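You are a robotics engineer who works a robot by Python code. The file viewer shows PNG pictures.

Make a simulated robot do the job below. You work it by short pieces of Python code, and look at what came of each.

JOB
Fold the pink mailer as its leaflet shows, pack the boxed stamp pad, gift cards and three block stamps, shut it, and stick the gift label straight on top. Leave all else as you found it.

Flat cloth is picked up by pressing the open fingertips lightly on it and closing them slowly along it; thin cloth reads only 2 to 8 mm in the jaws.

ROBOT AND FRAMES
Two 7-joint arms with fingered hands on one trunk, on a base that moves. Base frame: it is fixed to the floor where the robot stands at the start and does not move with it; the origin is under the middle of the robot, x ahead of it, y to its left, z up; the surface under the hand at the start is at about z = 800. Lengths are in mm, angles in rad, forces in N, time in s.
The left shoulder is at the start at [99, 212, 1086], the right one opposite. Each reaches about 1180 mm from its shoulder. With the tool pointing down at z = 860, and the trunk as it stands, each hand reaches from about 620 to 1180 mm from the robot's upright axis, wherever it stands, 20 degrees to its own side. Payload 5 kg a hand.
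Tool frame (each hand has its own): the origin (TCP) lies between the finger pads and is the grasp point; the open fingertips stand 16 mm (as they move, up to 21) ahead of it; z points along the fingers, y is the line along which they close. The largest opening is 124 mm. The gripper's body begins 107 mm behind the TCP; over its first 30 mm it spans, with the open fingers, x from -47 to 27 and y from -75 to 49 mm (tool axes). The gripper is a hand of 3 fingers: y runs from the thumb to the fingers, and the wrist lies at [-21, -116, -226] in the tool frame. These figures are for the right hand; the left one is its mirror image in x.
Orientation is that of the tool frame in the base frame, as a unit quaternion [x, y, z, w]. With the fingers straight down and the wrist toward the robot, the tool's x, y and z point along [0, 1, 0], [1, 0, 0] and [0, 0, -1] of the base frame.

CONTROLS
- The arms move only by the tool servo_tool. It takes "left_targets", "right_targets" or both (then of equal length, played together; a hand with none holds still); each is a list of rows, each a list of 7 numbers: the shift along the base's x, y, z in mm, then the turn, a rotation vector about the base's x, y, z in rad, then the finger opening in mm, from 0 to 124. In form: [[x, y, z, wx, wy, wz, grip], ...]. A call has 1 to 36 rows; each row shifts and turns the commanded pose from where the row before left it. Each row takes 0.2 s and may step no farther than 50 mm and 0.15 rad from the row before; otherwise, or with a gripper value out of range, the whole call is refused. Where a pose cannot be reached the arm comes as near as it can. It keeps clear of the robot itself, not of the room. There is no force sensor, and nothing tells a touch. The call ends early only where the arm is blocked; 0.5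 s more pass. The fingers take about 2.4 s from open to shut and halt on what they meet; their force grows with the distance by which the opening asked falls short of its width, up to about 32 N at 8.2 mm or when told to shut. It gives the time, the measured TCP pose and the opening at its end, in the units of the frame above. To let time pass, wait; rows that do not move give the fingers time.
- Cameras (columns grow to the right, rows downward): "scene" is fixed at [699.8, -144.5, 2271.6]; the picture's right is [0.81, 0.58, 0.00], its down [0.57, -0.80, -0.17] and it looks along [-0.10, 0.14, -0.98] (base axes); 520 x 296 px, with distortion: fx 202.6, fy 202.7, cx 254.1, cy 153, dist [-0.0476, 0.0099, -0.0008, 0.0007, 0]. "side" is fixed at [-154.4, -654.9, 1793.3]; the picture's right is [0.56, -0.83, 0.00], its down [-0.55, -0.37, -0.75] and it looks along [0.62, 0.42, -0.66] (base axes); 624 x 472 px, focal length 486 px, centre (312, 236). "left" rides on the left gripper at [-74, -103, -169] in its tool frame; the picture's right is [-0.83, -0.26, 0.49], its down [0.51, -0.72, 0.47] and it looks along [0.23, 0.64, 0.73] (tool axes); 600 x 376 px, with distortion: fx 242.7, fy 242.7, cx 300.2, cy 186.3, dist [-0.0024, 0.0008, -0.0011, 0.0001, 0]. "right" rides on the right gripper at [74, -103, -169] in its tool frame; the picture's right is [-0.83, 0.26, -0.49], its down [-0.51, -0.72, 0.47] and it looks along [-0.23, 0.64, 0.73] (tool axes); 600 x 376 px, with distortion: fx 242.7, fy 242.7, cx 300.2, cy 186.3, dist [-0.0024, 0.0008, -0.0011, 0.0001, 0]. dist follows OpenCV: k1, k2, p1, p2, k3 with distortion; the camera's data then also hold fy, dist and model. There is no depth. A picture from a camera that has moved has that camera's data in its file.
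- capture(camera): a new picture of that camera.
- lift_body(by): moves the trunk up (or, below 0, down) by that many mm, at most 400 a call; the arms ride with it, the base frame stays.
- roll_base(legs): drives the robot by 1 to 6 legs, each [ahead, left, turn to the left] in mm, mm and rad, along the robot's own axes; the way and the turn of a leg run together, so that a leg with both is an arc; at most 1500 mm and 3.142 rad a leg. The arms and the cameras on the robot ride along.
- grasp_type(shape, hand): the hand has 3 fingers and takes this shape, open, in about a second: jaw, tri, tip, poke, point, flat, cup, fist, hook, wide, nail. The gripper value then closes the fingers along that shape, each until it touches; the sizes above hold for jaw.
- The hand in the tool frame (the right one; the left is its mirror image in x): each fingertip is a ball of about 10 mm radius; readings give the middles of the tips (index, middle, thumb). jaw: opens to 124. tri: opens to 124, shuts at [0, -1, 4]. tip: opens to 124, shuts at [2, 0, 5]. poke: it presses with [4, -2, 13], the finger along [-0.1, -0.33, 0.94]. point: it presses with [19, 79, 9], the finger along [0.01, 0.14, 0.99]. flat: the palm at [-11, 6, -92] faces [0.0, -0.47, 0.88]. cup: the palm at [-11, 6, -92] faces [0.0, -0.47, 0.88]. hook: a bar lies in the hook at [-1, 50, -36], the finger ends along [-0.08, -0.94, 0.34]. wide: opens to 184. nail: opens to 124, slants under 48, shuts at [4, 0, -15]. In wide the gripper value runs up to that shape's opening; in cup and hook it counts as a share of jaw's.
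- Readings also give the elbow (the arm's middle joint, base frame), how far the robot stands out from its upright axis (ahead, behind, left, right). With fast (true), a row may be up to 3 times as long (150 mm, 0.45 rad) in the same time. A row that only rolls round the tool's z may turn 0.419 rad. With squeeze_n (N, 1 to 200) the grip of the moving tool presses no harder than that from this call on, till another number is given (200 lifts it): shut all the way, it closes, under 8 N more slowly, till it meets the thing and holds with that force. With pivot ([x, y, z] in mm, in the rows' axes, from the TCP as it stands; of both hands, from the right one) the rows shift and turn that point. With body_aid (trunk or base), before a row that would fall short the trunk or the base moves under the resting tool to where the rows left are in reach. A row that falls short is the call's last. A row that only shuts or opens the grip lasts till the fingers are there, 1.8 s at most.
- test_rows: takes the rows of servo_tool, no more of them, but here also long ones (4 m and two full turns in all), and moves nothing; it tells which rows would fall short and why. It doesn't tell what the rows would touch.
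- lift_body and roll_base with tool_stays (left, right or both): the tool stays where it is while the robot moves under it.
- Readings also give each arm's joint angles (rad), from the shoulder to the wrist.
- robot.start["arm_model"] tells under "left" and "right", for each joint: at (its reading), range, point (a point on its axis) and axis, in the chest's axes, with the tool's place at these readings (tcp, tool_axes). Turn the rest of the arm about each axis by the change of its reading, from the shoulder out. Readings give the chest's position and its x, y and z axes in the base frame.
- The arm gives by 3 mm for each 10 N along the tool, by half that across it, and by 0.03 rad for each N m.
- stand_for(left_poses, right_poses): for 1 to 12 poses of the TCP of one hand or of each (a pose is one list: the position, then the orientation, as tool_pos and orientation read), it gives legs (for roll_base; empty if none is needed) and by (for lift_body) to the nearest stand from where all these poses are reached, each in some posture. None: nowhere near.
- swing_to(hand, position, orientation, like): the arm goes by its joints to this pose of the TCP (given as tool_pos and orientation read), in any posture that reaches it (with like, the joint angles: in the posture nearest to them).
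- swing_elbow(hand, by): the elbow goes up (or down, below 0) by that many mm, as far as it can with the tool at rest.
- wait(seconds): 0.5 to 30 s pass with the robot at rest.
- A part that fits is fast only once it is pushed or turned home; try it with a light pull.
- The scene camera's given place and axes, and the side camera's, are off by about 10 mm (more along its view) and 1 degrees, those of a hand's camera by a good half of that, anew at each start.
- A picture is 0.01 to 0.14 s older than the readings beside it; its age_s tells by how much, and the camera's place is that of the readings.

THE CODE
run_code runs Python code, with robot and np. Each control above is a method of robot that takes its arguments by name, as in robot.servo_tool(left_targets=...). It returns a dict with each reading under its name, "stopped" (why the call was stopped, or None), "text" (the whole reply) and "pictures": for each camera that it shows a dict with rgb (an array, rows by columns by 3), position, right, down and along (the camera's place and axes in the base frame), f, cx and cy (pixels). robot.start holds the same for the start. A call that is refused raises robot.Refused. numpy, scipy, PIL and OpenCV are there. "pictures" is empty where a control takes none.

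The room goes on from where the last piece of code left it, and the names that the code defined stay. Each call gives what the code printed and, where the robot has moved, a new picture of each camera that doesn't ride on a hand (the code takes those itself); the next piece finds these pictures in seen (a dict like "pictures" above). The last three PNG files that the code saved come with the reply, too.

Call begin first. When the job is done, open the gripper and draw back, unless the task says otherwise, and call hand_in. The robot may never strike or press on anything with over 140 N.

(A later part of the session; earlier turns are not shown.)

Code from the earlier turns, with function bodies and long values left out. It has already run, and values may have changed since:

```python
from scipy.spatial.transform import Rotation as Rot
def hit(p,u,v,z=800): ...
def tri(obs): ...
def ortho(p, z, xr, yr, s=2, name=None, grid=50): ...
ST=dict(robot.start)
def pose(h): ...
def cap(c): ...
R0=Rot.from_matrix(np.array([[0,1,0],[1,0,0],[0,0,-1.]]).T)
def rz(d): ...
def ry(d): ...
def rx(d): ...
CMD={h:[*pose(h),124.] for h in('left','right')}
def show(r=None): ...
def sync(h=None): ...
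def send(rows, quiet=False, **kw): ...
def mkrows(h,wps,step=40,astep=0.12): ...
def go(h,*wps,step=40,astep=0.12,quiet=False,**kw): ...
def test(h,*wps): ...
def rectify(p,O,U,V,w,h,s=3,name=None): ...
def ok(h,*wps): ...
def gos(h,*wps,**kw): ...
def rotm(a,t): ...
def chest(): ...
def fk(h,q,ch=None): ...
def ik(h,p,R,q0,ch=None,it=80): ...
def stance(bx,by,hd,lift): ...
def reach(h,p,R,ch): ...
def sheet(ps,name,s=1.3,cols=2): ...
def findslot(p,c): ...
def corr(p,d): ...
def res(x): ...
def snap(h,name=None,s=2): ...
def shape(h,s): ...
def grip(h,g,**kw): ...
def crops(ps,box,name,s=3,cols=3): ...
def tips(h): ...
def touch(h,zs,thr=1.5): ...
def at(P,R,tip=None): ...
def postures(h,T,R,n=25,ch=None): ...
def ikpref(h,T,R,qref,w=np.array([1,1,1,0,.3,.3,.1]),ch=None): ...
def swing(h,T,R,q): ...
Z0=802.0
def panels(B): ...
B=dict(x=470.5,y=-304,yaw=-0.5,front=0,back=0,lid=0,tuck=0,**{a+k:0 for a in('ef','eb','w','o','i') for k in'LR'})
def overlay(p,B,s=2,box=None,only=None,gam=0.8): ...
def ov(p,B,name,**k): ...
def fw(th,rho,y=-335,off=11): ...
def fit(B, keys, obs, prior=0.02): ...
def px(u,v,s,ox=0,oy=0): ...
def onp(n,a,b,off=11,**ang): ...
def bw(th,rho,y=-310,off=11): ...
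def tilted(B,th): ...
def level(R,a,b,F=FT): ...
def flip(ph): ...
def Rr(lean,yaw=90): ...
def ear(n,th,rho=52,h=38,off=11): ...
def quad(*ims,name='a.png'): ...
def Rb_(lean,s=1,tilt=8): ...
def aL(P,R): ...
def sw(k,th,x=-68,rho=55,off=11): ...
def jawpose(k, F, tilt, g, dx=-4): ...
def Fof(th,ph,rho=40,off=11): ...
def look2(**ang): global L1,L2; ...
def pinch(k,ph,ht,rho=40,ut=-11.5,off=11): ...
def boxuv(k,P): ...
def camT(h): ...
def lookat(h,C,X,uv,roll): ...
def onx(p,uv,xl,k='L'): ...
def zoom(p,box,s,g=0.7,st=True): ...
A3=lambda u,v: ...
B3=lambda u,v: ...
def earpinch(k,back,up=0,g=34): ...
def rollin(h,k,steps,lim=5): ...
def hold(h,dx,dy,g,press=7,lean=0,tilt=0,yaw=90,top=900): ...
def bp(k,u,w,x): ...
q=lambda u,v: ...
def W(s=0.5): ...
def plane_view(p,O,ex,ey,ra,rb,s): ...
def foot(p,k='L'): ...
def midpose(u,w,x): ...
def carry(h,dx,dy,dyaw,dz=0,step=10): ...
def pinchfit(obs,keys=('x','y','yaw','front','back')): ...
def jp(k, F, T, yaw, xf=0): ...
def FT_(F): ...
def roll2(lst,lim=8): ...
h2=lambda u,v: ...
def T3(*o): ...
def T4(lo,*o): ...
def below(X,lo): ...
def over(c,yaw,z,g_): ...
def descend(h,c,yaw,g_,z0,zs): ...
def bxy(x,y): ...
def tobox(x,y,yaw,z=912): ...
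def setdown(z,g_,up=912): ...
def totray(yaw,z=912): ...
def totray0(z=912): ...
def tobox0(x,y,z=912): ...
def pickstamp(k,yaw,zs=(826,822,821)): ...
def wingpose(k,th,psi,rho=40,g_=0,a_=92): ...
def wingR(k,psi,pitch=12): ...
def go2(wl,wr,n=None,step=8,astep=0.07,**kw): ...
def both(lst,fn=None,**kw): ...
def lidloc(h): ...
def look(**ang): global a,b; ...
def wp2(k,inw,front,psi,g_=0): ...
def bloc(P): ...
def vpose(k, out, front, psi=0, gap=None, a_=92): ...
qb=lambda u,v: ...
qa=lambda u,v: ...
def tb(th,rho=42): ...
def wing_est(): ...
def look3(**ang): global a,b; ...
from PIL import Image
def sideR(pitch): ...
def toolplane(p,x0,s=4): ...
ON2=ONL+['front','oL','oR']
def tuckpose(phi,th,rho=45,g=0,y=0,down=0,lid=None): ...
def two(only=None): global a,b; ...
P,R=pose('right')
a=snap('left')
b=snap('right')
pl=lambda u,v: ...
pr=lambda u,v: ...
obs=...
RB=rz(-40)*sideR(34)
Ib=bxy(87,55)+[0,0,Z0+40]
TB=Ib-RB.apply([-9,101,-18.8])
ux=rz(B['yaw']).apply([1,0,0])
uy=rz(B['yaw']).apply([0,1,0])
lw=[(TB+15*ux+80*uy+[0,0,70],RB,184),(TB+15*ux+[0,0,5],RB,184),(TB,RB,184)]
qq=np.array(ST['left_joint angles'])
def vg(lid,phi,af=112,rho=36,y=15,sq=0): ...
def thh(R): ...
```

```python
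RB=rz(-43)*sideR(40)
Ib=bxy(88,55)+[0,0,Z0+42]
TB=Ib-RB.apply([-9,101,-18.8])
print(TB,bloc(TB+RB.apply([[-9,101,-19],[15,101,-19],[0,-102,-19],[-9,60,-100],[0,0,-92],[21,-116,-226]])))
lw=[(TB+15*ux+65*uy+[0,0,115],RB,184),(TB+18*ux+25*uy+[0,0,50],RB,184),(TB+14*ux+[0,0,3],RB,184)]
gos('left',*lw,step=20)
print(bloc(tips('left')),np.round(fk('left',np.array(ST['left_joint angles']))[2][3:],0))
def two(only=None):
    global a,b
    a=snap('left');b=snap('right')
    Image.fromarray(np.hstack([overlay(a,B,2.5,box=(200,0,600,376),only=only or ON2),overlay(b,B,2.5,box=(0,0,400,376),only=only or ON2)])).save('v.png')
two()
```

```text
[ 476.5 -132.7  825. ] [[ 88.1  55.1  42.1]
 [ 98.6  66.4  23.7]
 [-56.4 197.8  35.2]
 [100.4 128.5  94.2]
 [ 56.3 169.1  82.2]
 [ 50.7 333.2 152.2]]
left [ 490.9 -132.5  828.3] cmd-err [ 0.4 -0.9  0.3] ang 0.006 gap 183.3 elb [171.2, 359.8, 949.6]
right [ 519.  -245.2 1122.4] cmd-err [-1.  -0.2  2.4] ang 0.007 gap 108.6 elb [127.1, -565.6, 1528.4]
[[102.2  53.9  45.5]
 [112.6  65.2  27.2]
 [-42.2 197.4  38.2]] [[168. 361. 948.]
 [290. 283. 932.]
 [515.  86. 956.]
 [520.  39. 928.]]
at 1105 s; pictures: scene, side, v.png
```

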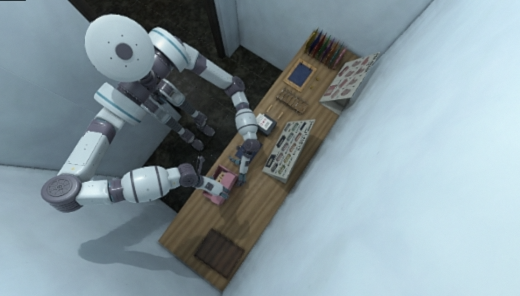

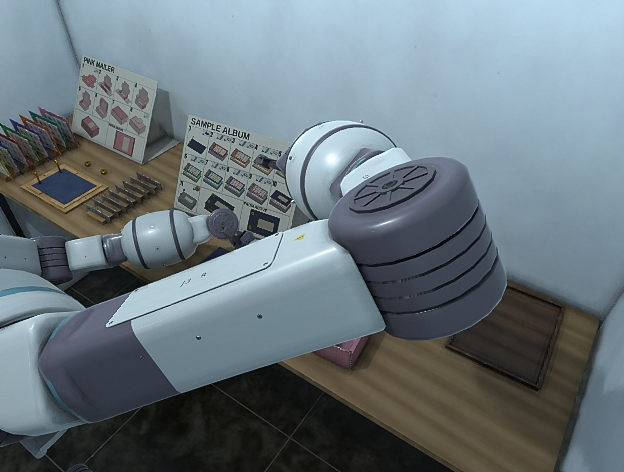

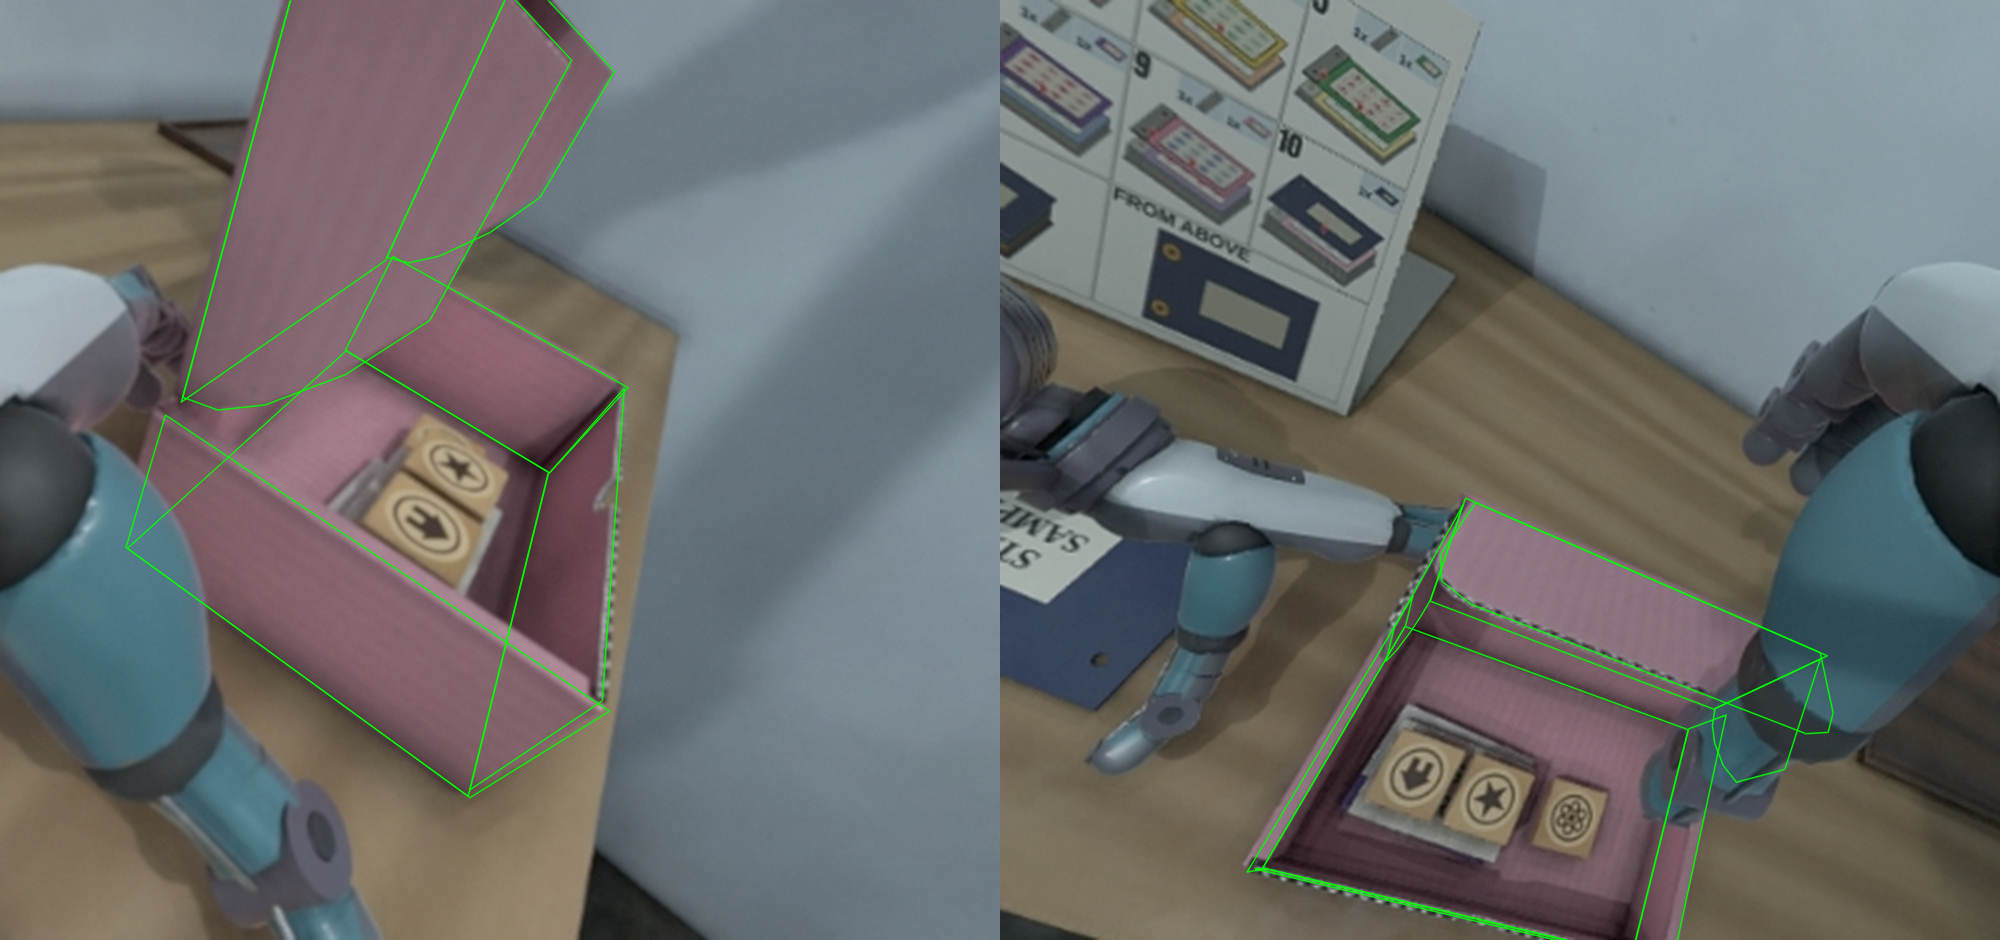

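```python
def fpose(lid,af,th,g,off=10.7,y=15):
    F=onp('lid',af,y,off,lid=lid);R=rz(B['yaw'])*ry(-th)*R0
    return (F-R.apply([0,g/2+10,4.2]),R,g)
w0=fpose(0,130,0,110,off=22)
path=[fpose(0,130,0,110,off=11),fpose(10,126,0,110),fpose(20,122,-2,110),fpose(30,118,-5,110),fpose(38,115,-8,110),fpose(46,112,-10,110)]
print(w0[0],ok('right',(w0[0]+[0,0,70],w0[1],110),w0,*path))
go('right',(w0[0]+[0,0,70],w0[1],110),w0,step=20,quiet=True)
print(lidloc('right'))
go('right',*path[:3],step=6)
B['lid']=20;print(lidloc('right'));two()
```

```text
[ 512.9 -232.7 1002.9] True
[[130.9  24.9 -18.5]
 [131.1  -0.5 -18.9]
 [128.8  14.5 110.5]]
left [ 490.7 -132.3  828.4] cmd-err [ 0.2 -0.7  0.4] ang 0.007 gap 183.3 elb [171.2, 359.8, 949.6]
right [ 457.6 -237.7  997. ] cmd-err [-1.7 -0.6  2.2] ang 0.001 gap 109.8 elb [151.4, -580.4, 1464.3]
[[123.8  23.7  -8.3]
 [123.2  -1.6  -9. ]
 [170.8  13.7 111.8]]
at 1110 s; pictures: scene, side, v.png
```

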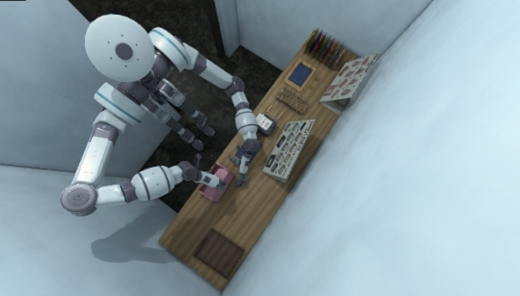

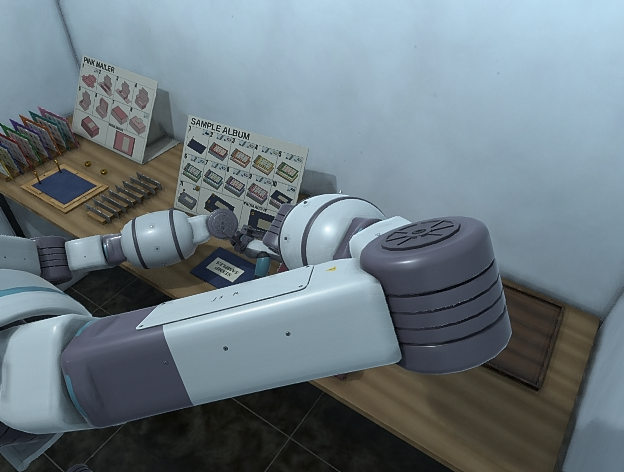

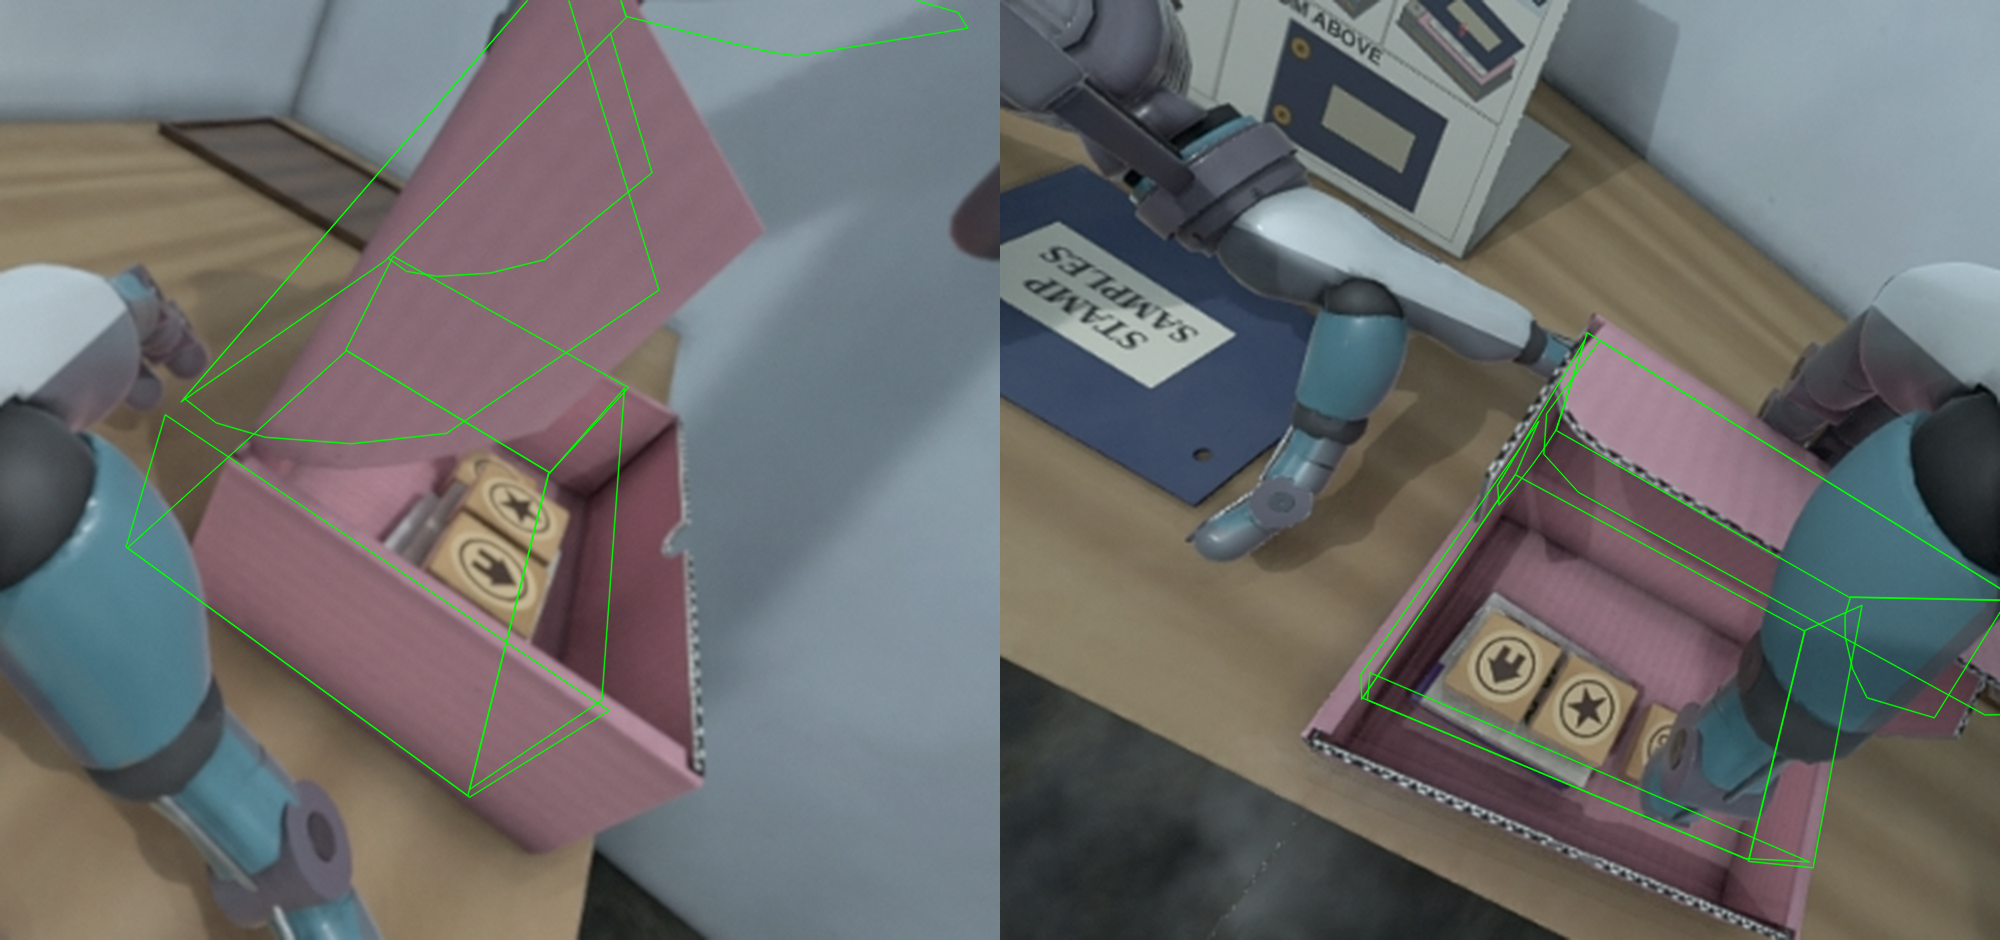

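```python
pl=lambda u,v:px(u,v,2.5,200,0);pr=lambda u,v:px(u-1000,v,2.5,0,0)
obs=[(a,'wL',(117,58),pl(765,231)),(a,'front',(-67.5,-113),pl(679,417)),(a,'front',(-67.5,113),pl(701,777)),(a,'lid',(0,105),pl(247,447)),(a,'base',(-74.3,115.5),pl(545,853)),
(b,'lid',(144,105),pr(1594,316)),(b,'front',(-67.5,113),pr(1308,740)),(b,'front',(-67.5,-113),pr(1797,938)),(b,'wL',(117,58),pr(1488,478)),(b,'tuck',((62,-80),(62,80)),pr(1700,505))]
B['lid']=8
fit(B,['x','y','yaw','lid','tuck'],obs);print(lidloc('right'))
go('right',(CMD['right'][0]+[28,2,4],CMD['right'][1],110),step=8)
B['lid']=1;two()
Image.fromarray(ortho(robot.start['pictures']['side'],802,(330,900),(-600,100),1.2,'w.png',50) if False else robot.start['pictures']['side']['rgb']).save('w.png')
```

```text
{'x': 448.2, 'y': -251.5, 'yaw': 3.9, 'lid': 8.2, 'tuck': 62.5} res [ 1.5 -1.2 -0.2  1.2 -0.1 -1.4  1.5  0.7 -1.5  1.6 -1.3  0.9  2.7 -0.7 -2.8 -1.3  0.6  0.1  0. ]
[[119.4  23.1 -12. ]
 [118.9  -2.2 -13.1]
 [140.8  11.3 115. ]]
left [ 491.  -132.2  828.2] cmd-err [ 0.5 -0.6  0.2] ang 0.007 gap 183.3 elb [171.2, 359.8, 949.6]
right [ 485.7 -235.7 1000.4] cmd-err [-1.6 -0.6  1.6] ang 0.003 gap 109.9 elb [165.2, -567.4, 1471.5]
at 1111 s; pictures: scene, side, v.png, w.png
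```

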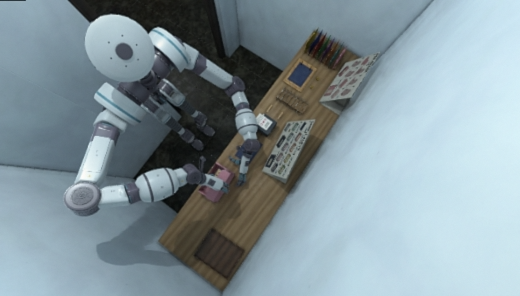

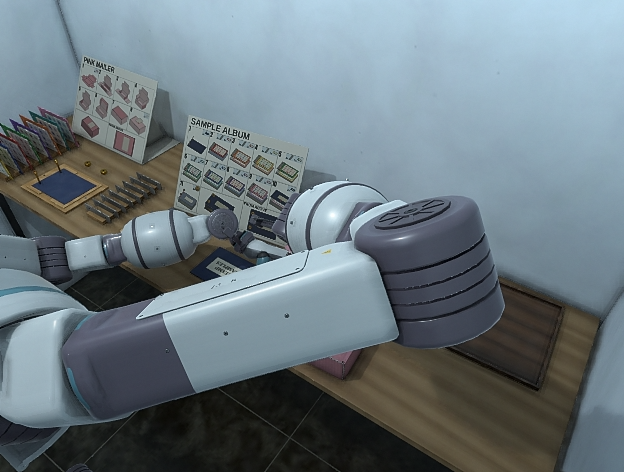

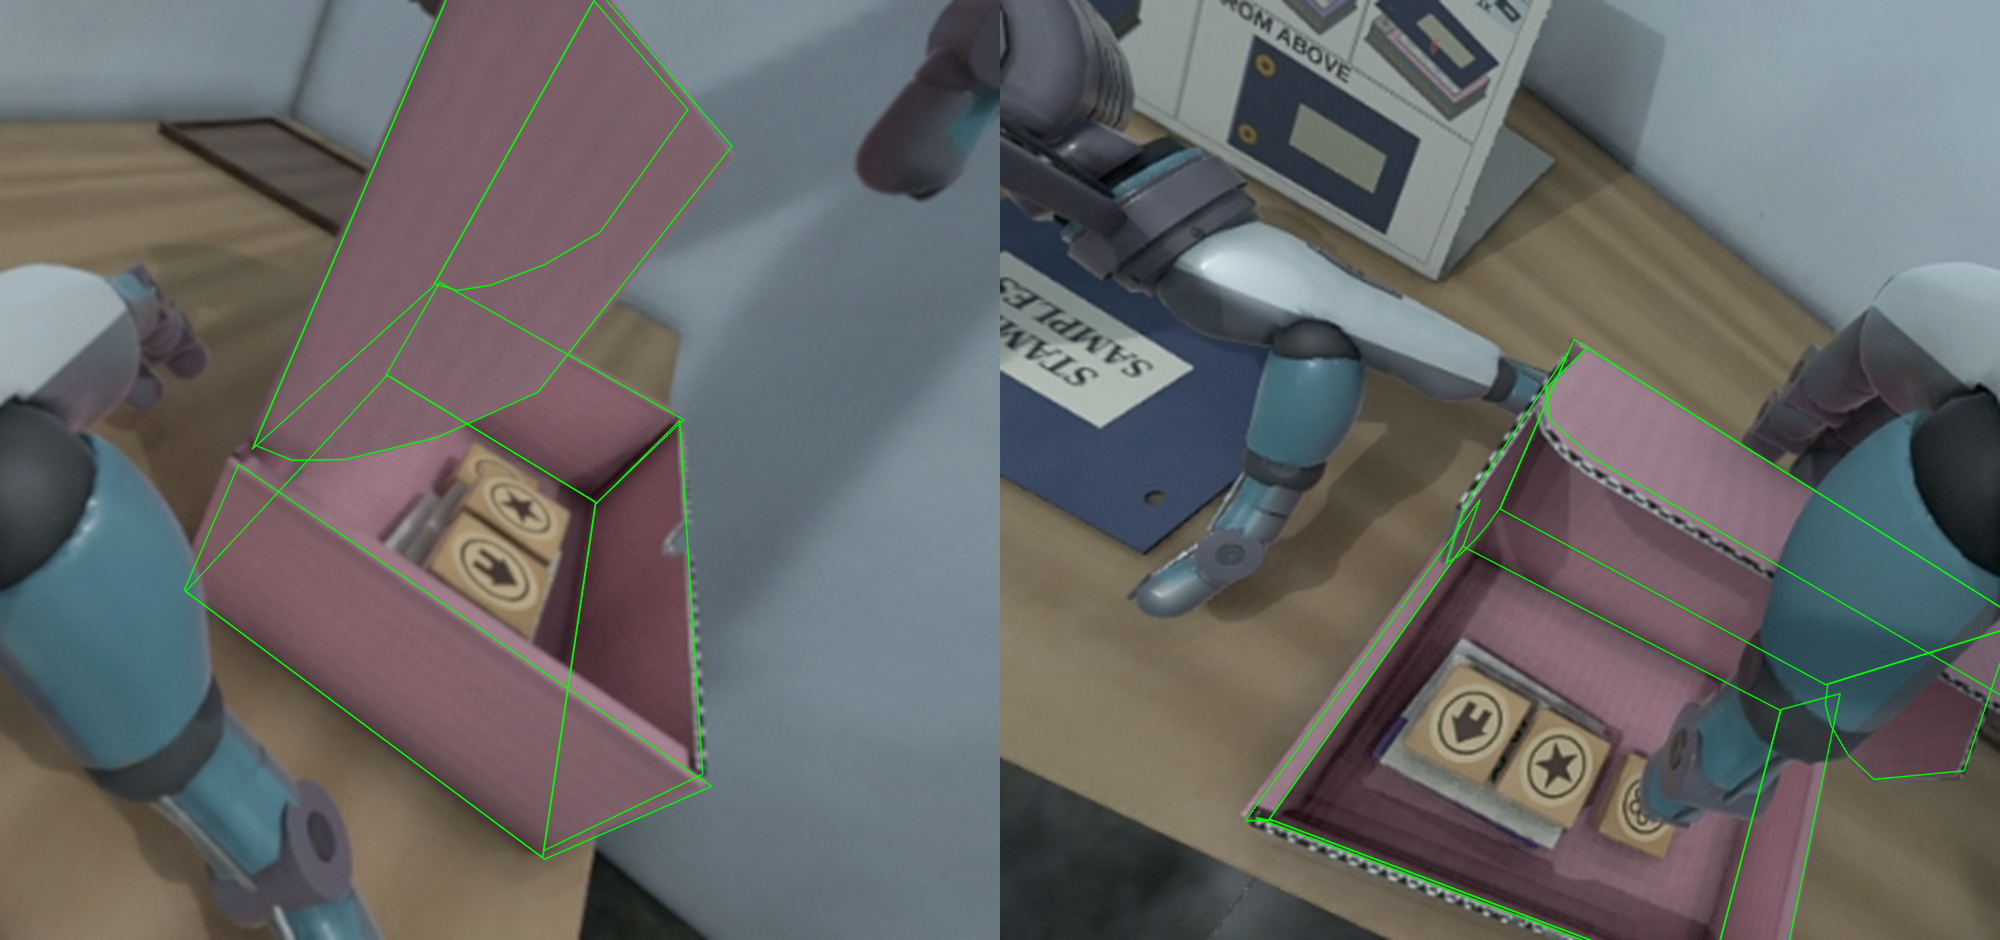

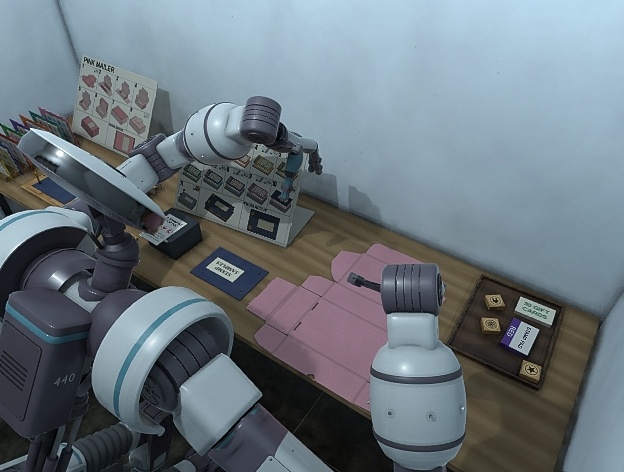

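```python
B.update(lid=1,tuck=64)
ux=rz(B['yaw']).apply([1,0,0]);uy=rz(B['yaw']).apply([0,1,0])
s0=robot.start['pictures']['side']
print('orig base left edge',hit(s0,297,325,802),hit(s0,283,343,802),hit(s0,322,297,802))
Ib=bxy(87.5,52)+[0,0,Z0+40]
cur=tips('left')[0]
go('left',(CMD['left'][0]+(Ib-cur),CMD['left'][1],184),step=8)
print(bloc(tips('left')))
def vg2(lid,phi,af,rho=38,y=15,sq=0,thmin=-15,offt=10.7):
    F=onp('lid',af,y,10.7,lid=lid);T=onp('tuck',rho,y,offt,lid=lid,tuck=phi)
    yv=F-T;d=np.linalg.norm(yv);th=max(np.degrees(np.arctan2(yv[2],yv@ux)),thmin)
    R=rz(B['yaw'])*ry(-th)*R0;g=d-20-sq
    return (T-R.apply([0,-(d/2),3.5]),R,g)
path=[vg2(1,64,130),vg2(8,72,130),vg2(15,78,130),vg2(25,84,126),vg2(35,90,121),vg2(46,98,117),vg2(56,106,115),vg2(66,106,115),vg2(72,106,115)]
for w in path: print(w[0],round(thh(w[1]),1),round(w[2],1))
w0=vg2(1,64,130,offt=22);c=CMD['right']
pre=[(c[0]+[5,0,75],c[1],110),(w0[0]+[0,0,25],w0[1],w0[2]),w0]
print(ok('right',*pre,*path))
```

```text
orig base left edge [ 470.6 -181.8  802. ] [ 405.8 -185.8  802. ] [ 585.8 -182.4  802. ]
left [ 446.1 -138.3  824.3] cmd-err [-0.8 -1.3  1.8] ang 0.008 gap 183.3 elb [141.6, 377.8, 938.0]
right [ 485.2 -236.3 1001. ] cmd-err [-2.1 -1.2  2.2] ang 0.003 gap 109.9 elb [167.4, -567.7, 1471.7]
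[[ 86.5  51.9  41.6]
 [ 96.6  63.3  23.2]
 [-60.6 192.6  34.2]]
[ 523.2 -231.3 1035.8] -15.0 36.9
[ 499.6 -232.9 1026.4] -15.0 36.4
[ 479.  -234.3 1015.1] -15.0 36.0
[ 455. -236.  998.] -11.0 37.5
[ 435.7 -237.3  980.1] -1.1 39.2
[ 419.  -238.4  957.6] 11.6 39.4
[ 408.  -239.2  935.8] 24.7 37.9
[ 398.3 -239.9  914.7] 34.7 37.9
[ 394.2 -240.2  901.4] 40.7 37.9
True
at 1113 s; pictures: scene, side
```

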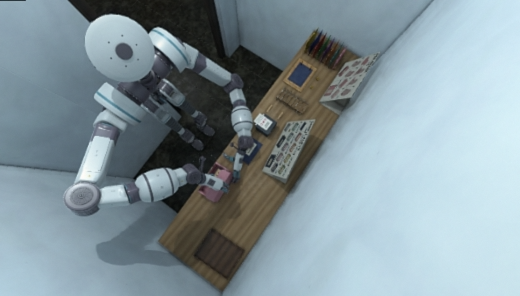

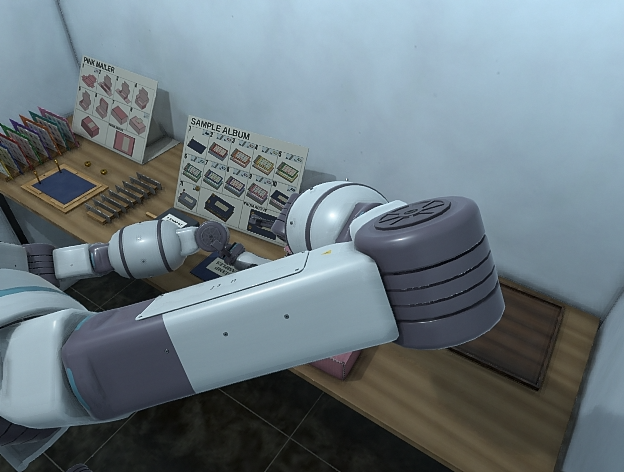

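```python
go('right',*pre,step=20,quiet=True)
show()
go('right',*path[:4],step=6)
B.update(lid=25,tuck=84);print(lidloc('right'));two()
```

```text
left [ 446.  -138.4  822.8] cmd-err [-0.9 -1.4  0.3] ang 0.005 gap 183.1 elb [141.3, 381.2, 933.5]
right [ 528.6 -230.7 1047.1] cmd-err [-1.9  0.1  1.8] ang 0.008 gap 47.7 elb [194.7, -526.6, 1501.4]
left [ 446.2 -137.7  823.5] cmd-err [-0.7 -0.7  1. ] ang 0.007 gap 183.1 elb [141.4, 377.6, 937.3]
right [ 454.9 -235.  1002. ] cmd-err [-0.1  1.   4. ] ang 0.010 gap 38.6 elb [165.0, -563.1, 1482.8]
[[128.7  25.2 -10.4]
 [128.7   0.7 -11.2]
 [162.5  16.3  36.9]]
at 1118 s; pictures: scene, side, v.png
```

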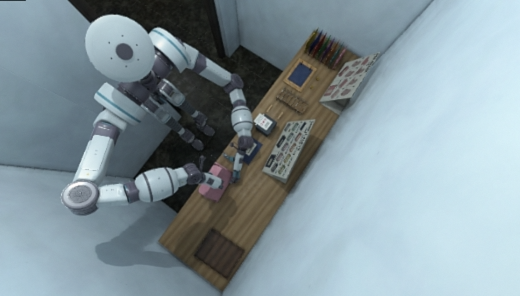

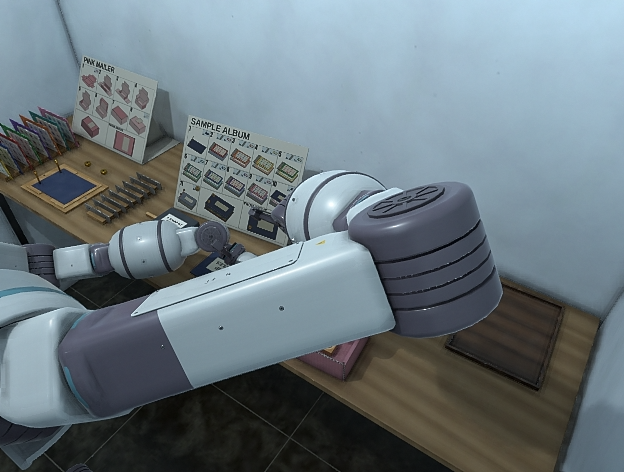

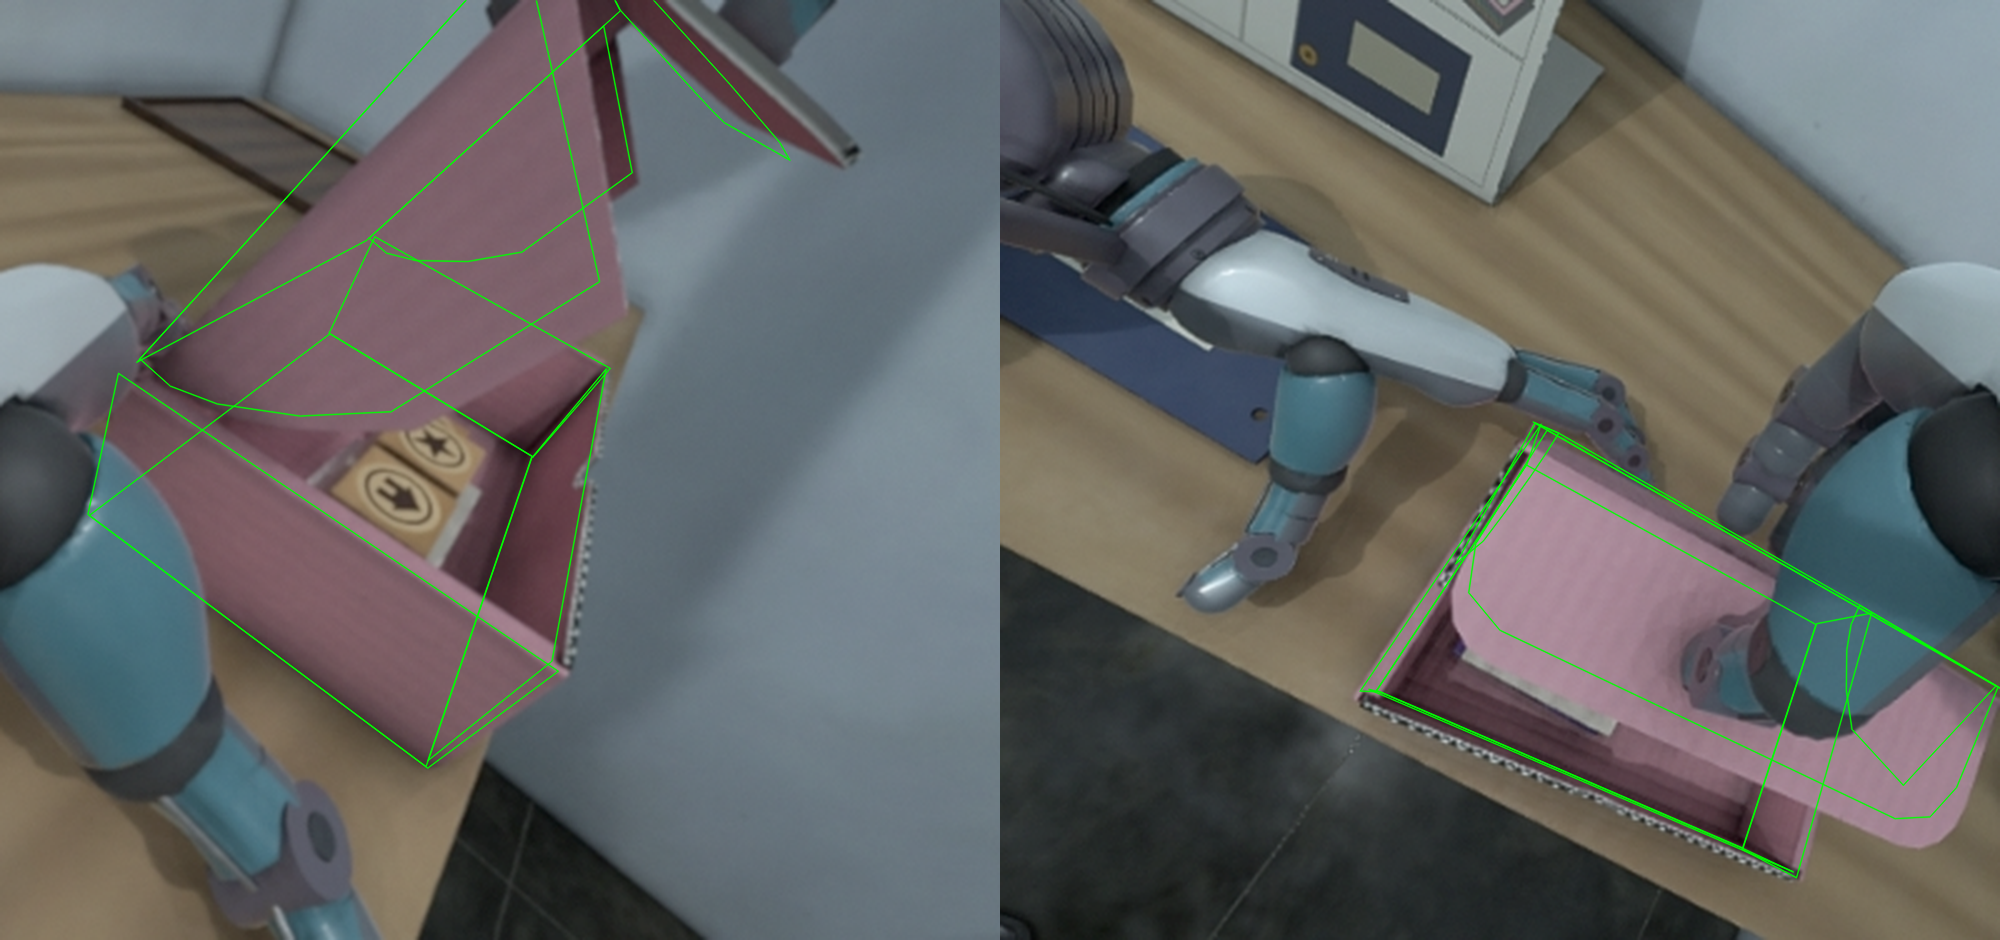

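```python
obs=[(a,'wL',(117,58),pl(627,311)),(a,'wR',(117,-58),pl(638,182)),(a,'front',(-67.5,-113),pl(610,372)),(a,'front',(-67.5,113),pl(567,665)),(a,'base',(-74.3,115.5),pl(432,767)),(a,'tuck',(62,80),pl(853,156)),
(b,'lid',(144,105),pr(1526,446)),(b,'front',(-67.5,113),pr(1360,703)),(b,'front',(-67.5,-113),pr(1793,879)),(b,'wL',(117,58),pr(1441,588)),(b,'tuck',((62,-80),(62,80)),pr(1700,750))]
fit(B,['x','y','yaw','lid','tuck'],obs);print(lidloc('right'))
def tuckloc(h):
    _,R,o=panels(B)['tuck'];return R.inv().apply(tips(h)-o)
print(tuckloc('right')[2],bloc(tips('left')))
ux=rz(B['yaw']).apply([1,0,0]);uy=rz(B['yaw']).apply([0,1,0])
go('right',vg2(37,88,121,rho=34),vg2(47,97,117,rho=35),step=6)
B.update(lid=47,tuck=97);print(lidloc('right'));two()
```

```text
{'x': 444.6, 'y': -252.8, 'yaw': 4.5, 'lid': 26.4, 'tuck': 77.3} res [-2.1 -1.6 -0.1  0.1  0.2 -0.9  0.7  0.9  3.   1.6  0.8  1.2 -1.7 -0.8  2.  -0.6  0.4 -0.3  2.6 -2.   1.7]
[[126.7  25.9 -17.2]
 [126.8   1.4 -17.9]
 [161.8  17.6  29.3]]
[ 32.5  17.6 -10.9] [[ 91.2  51.8  41.2]
 [101.   63.7  22.4]
 [-54.6 195.   33.5]]
left [ 446.2 -137.8  823.9] cmd-err [-0.7 -0.8  1.4] ang 0.007 gap 183.3 elb [140.6, 378.8, 937.0]
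right [ 411.4 -239.7  959.8] cmd-err [-3.1  0.4  2.5] ang 0.012 gap 36.1 elb [114.7, -625.8, 1383.6]
[[120.   24.9  -8.5]
 [119.9   0.4  -9.3]
 [154.1  14.1  37.1]]
at 1121 s; pictures: scene, side, v.png
```

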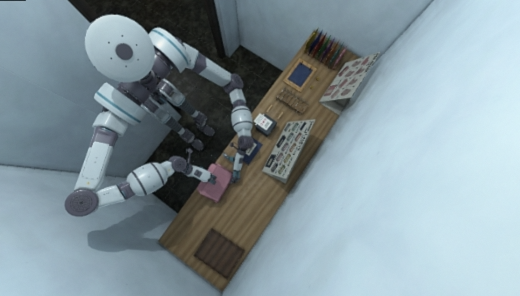

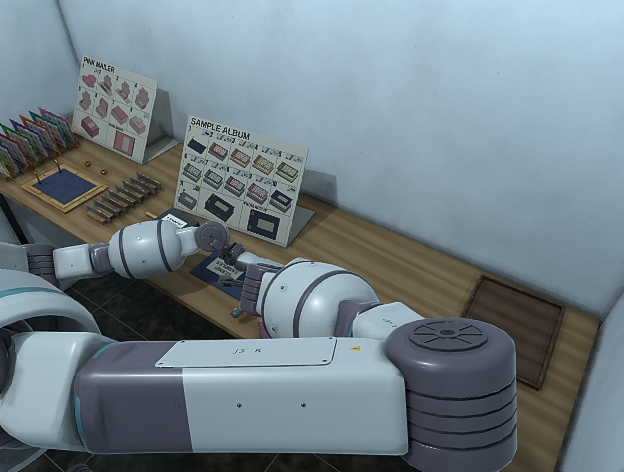

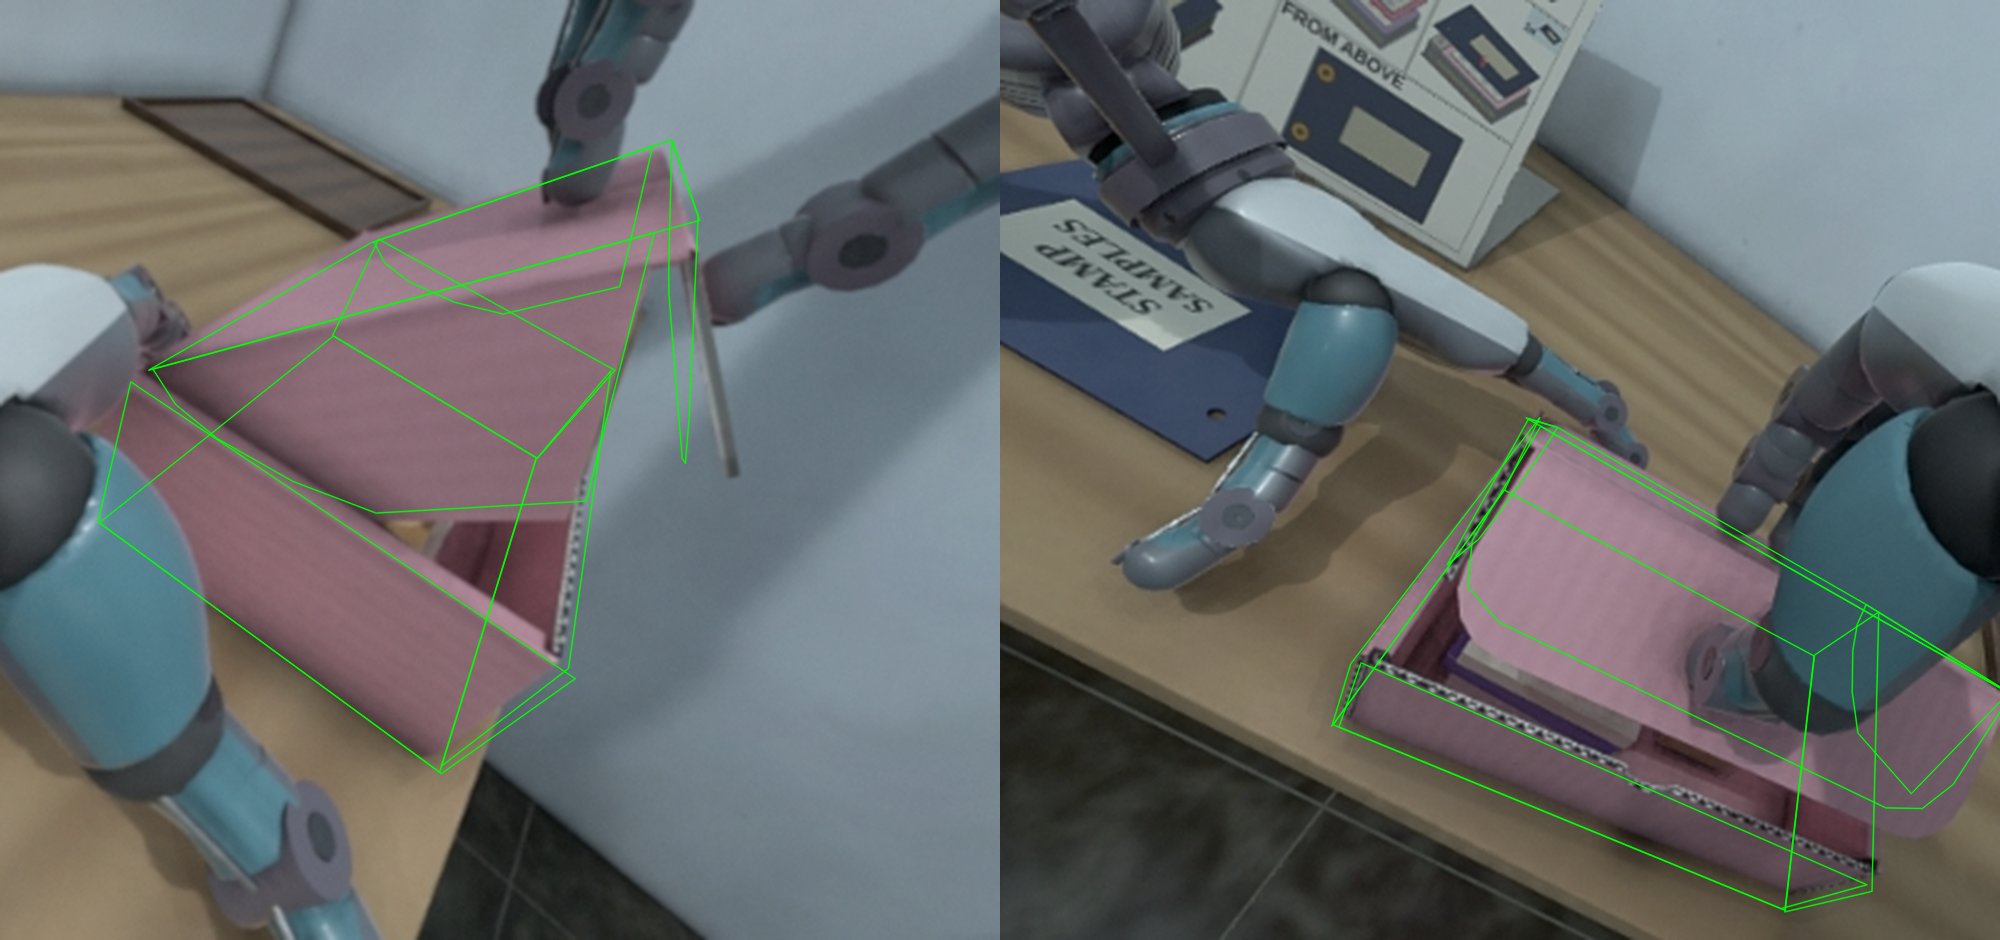

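```python
obs=[(a,'wL',(117,58),pl(572,519)),(a,'front',(-67.5,113),pl(556,656)),(a,'base',(-74.3,115.5),pl(430,757)),(a,'tuck',(62,80),pl(733,476)),(a,'lid',(144,105),pl(692,254)),(a,'lid',(144,-105),pl(662,154)),(a,'lid',(0,105),pl(143,362)),
(b,'lid',(144,105),pr(1534,441)),(b,'front',(-67.5,113),pr(1368,655)),(b,'front',(-67.5,-113),pr(1875,867)),(b,'base',(-74.3,-115.5),pr(1790,895)),(b,'wL',(117,58),pr(1448,578)),(b,'tuck',((62,-80),(62,80)),pr(1650,719))]
fit(B,['x','y','yaw','lid','tuck'],obs);print(lidloc('right'))
print(tuckloc('right')[2],bloc(tips('left')))
ux=rz(B['yaw']).apply([1,0,0]);uy=rz(B['yaw']).apply([0,1,0])
Image.fromarray(np.hstack([overlay(a,B,2.5,box=(200,0,600,376),only=ON2),overlay(b,B,2.5,box=(0,0,400,376),only=ON2)])).save('v.png')
```

```text
{'x': 449.0, 'y': -254.1, 'yaw': 5.5, 'lid': 50.3, 'tuck': 82.5} res [-2.5 -2.4  1.9 -0.4  2.   1.2 -0.6 -2.  -1.4  0.5 -0.9 -0.7 -0.2  1.3 -4.8 -0.9  2.   1.9 -1.2  1.3  0.3  0.9  0.7 -0.7  1.9]
[[122.2  26.7 -12.7]
 [122.4   2.2 -13.3]
 [159.   16.8  31. ]]
[ 32.7  16.8 -10.8] [[ 87.7  51.8  41.6]
 [ 97.7  63.7  22.8]
 [-55.7 197.5  33.9]]
at 1121 s; pictures: v.png
```

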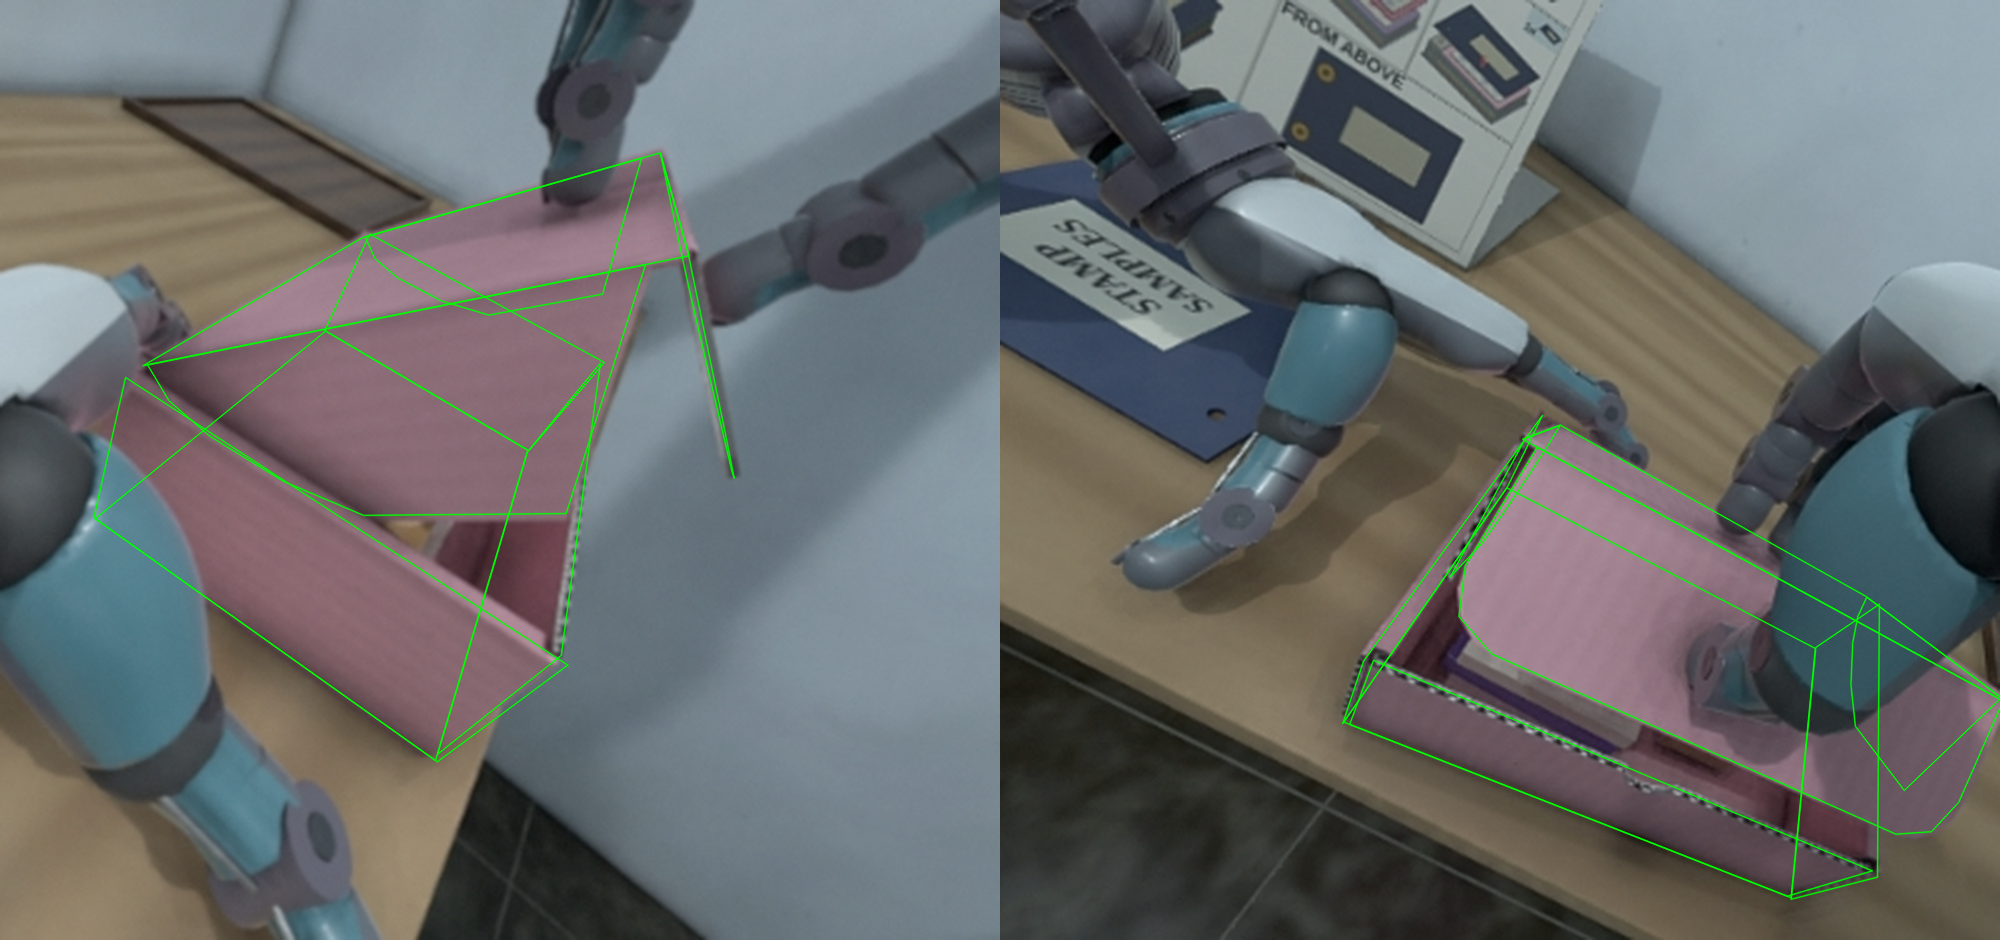

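```python
OF=np.array([3.,0,-2])
def vgo(*a_,**k): w=vg2(*a_,**k);return (w[0]+OF,w[1],w[2])
go('right',vgo(53,93,120,rho=33,y=17),vgo(58,104,119,rho=33,y=17,sq=1),step=4,astep=0.05)
B.update(lid=58,tuck=104);print(lidloc('right'),tuckloc('right')[2],bloc(tips('left'))[0]);two()
```

```text
left [ 447.4 -136.6  823.3] cmd-err [0.5 0.4 0.8] ang 0.010 gap 184.0 elb [142.6, 380.2, 938.9]
right [ 405.4 -241.7  937.5] cmd-err [-2.4 -0.4  3.9] ang 0.009 gap 33.7 elb [110.1, -637.7, 1341.4]
[[120.   24.2 -10.9]
 [118.2   1.2 -12.9]
 [148.   16.7  33.8]] [ 31.8  16.7 -12. ] [92.1 54.8 41.9]
at 1123 s; pictures: scene, side, v.png
```

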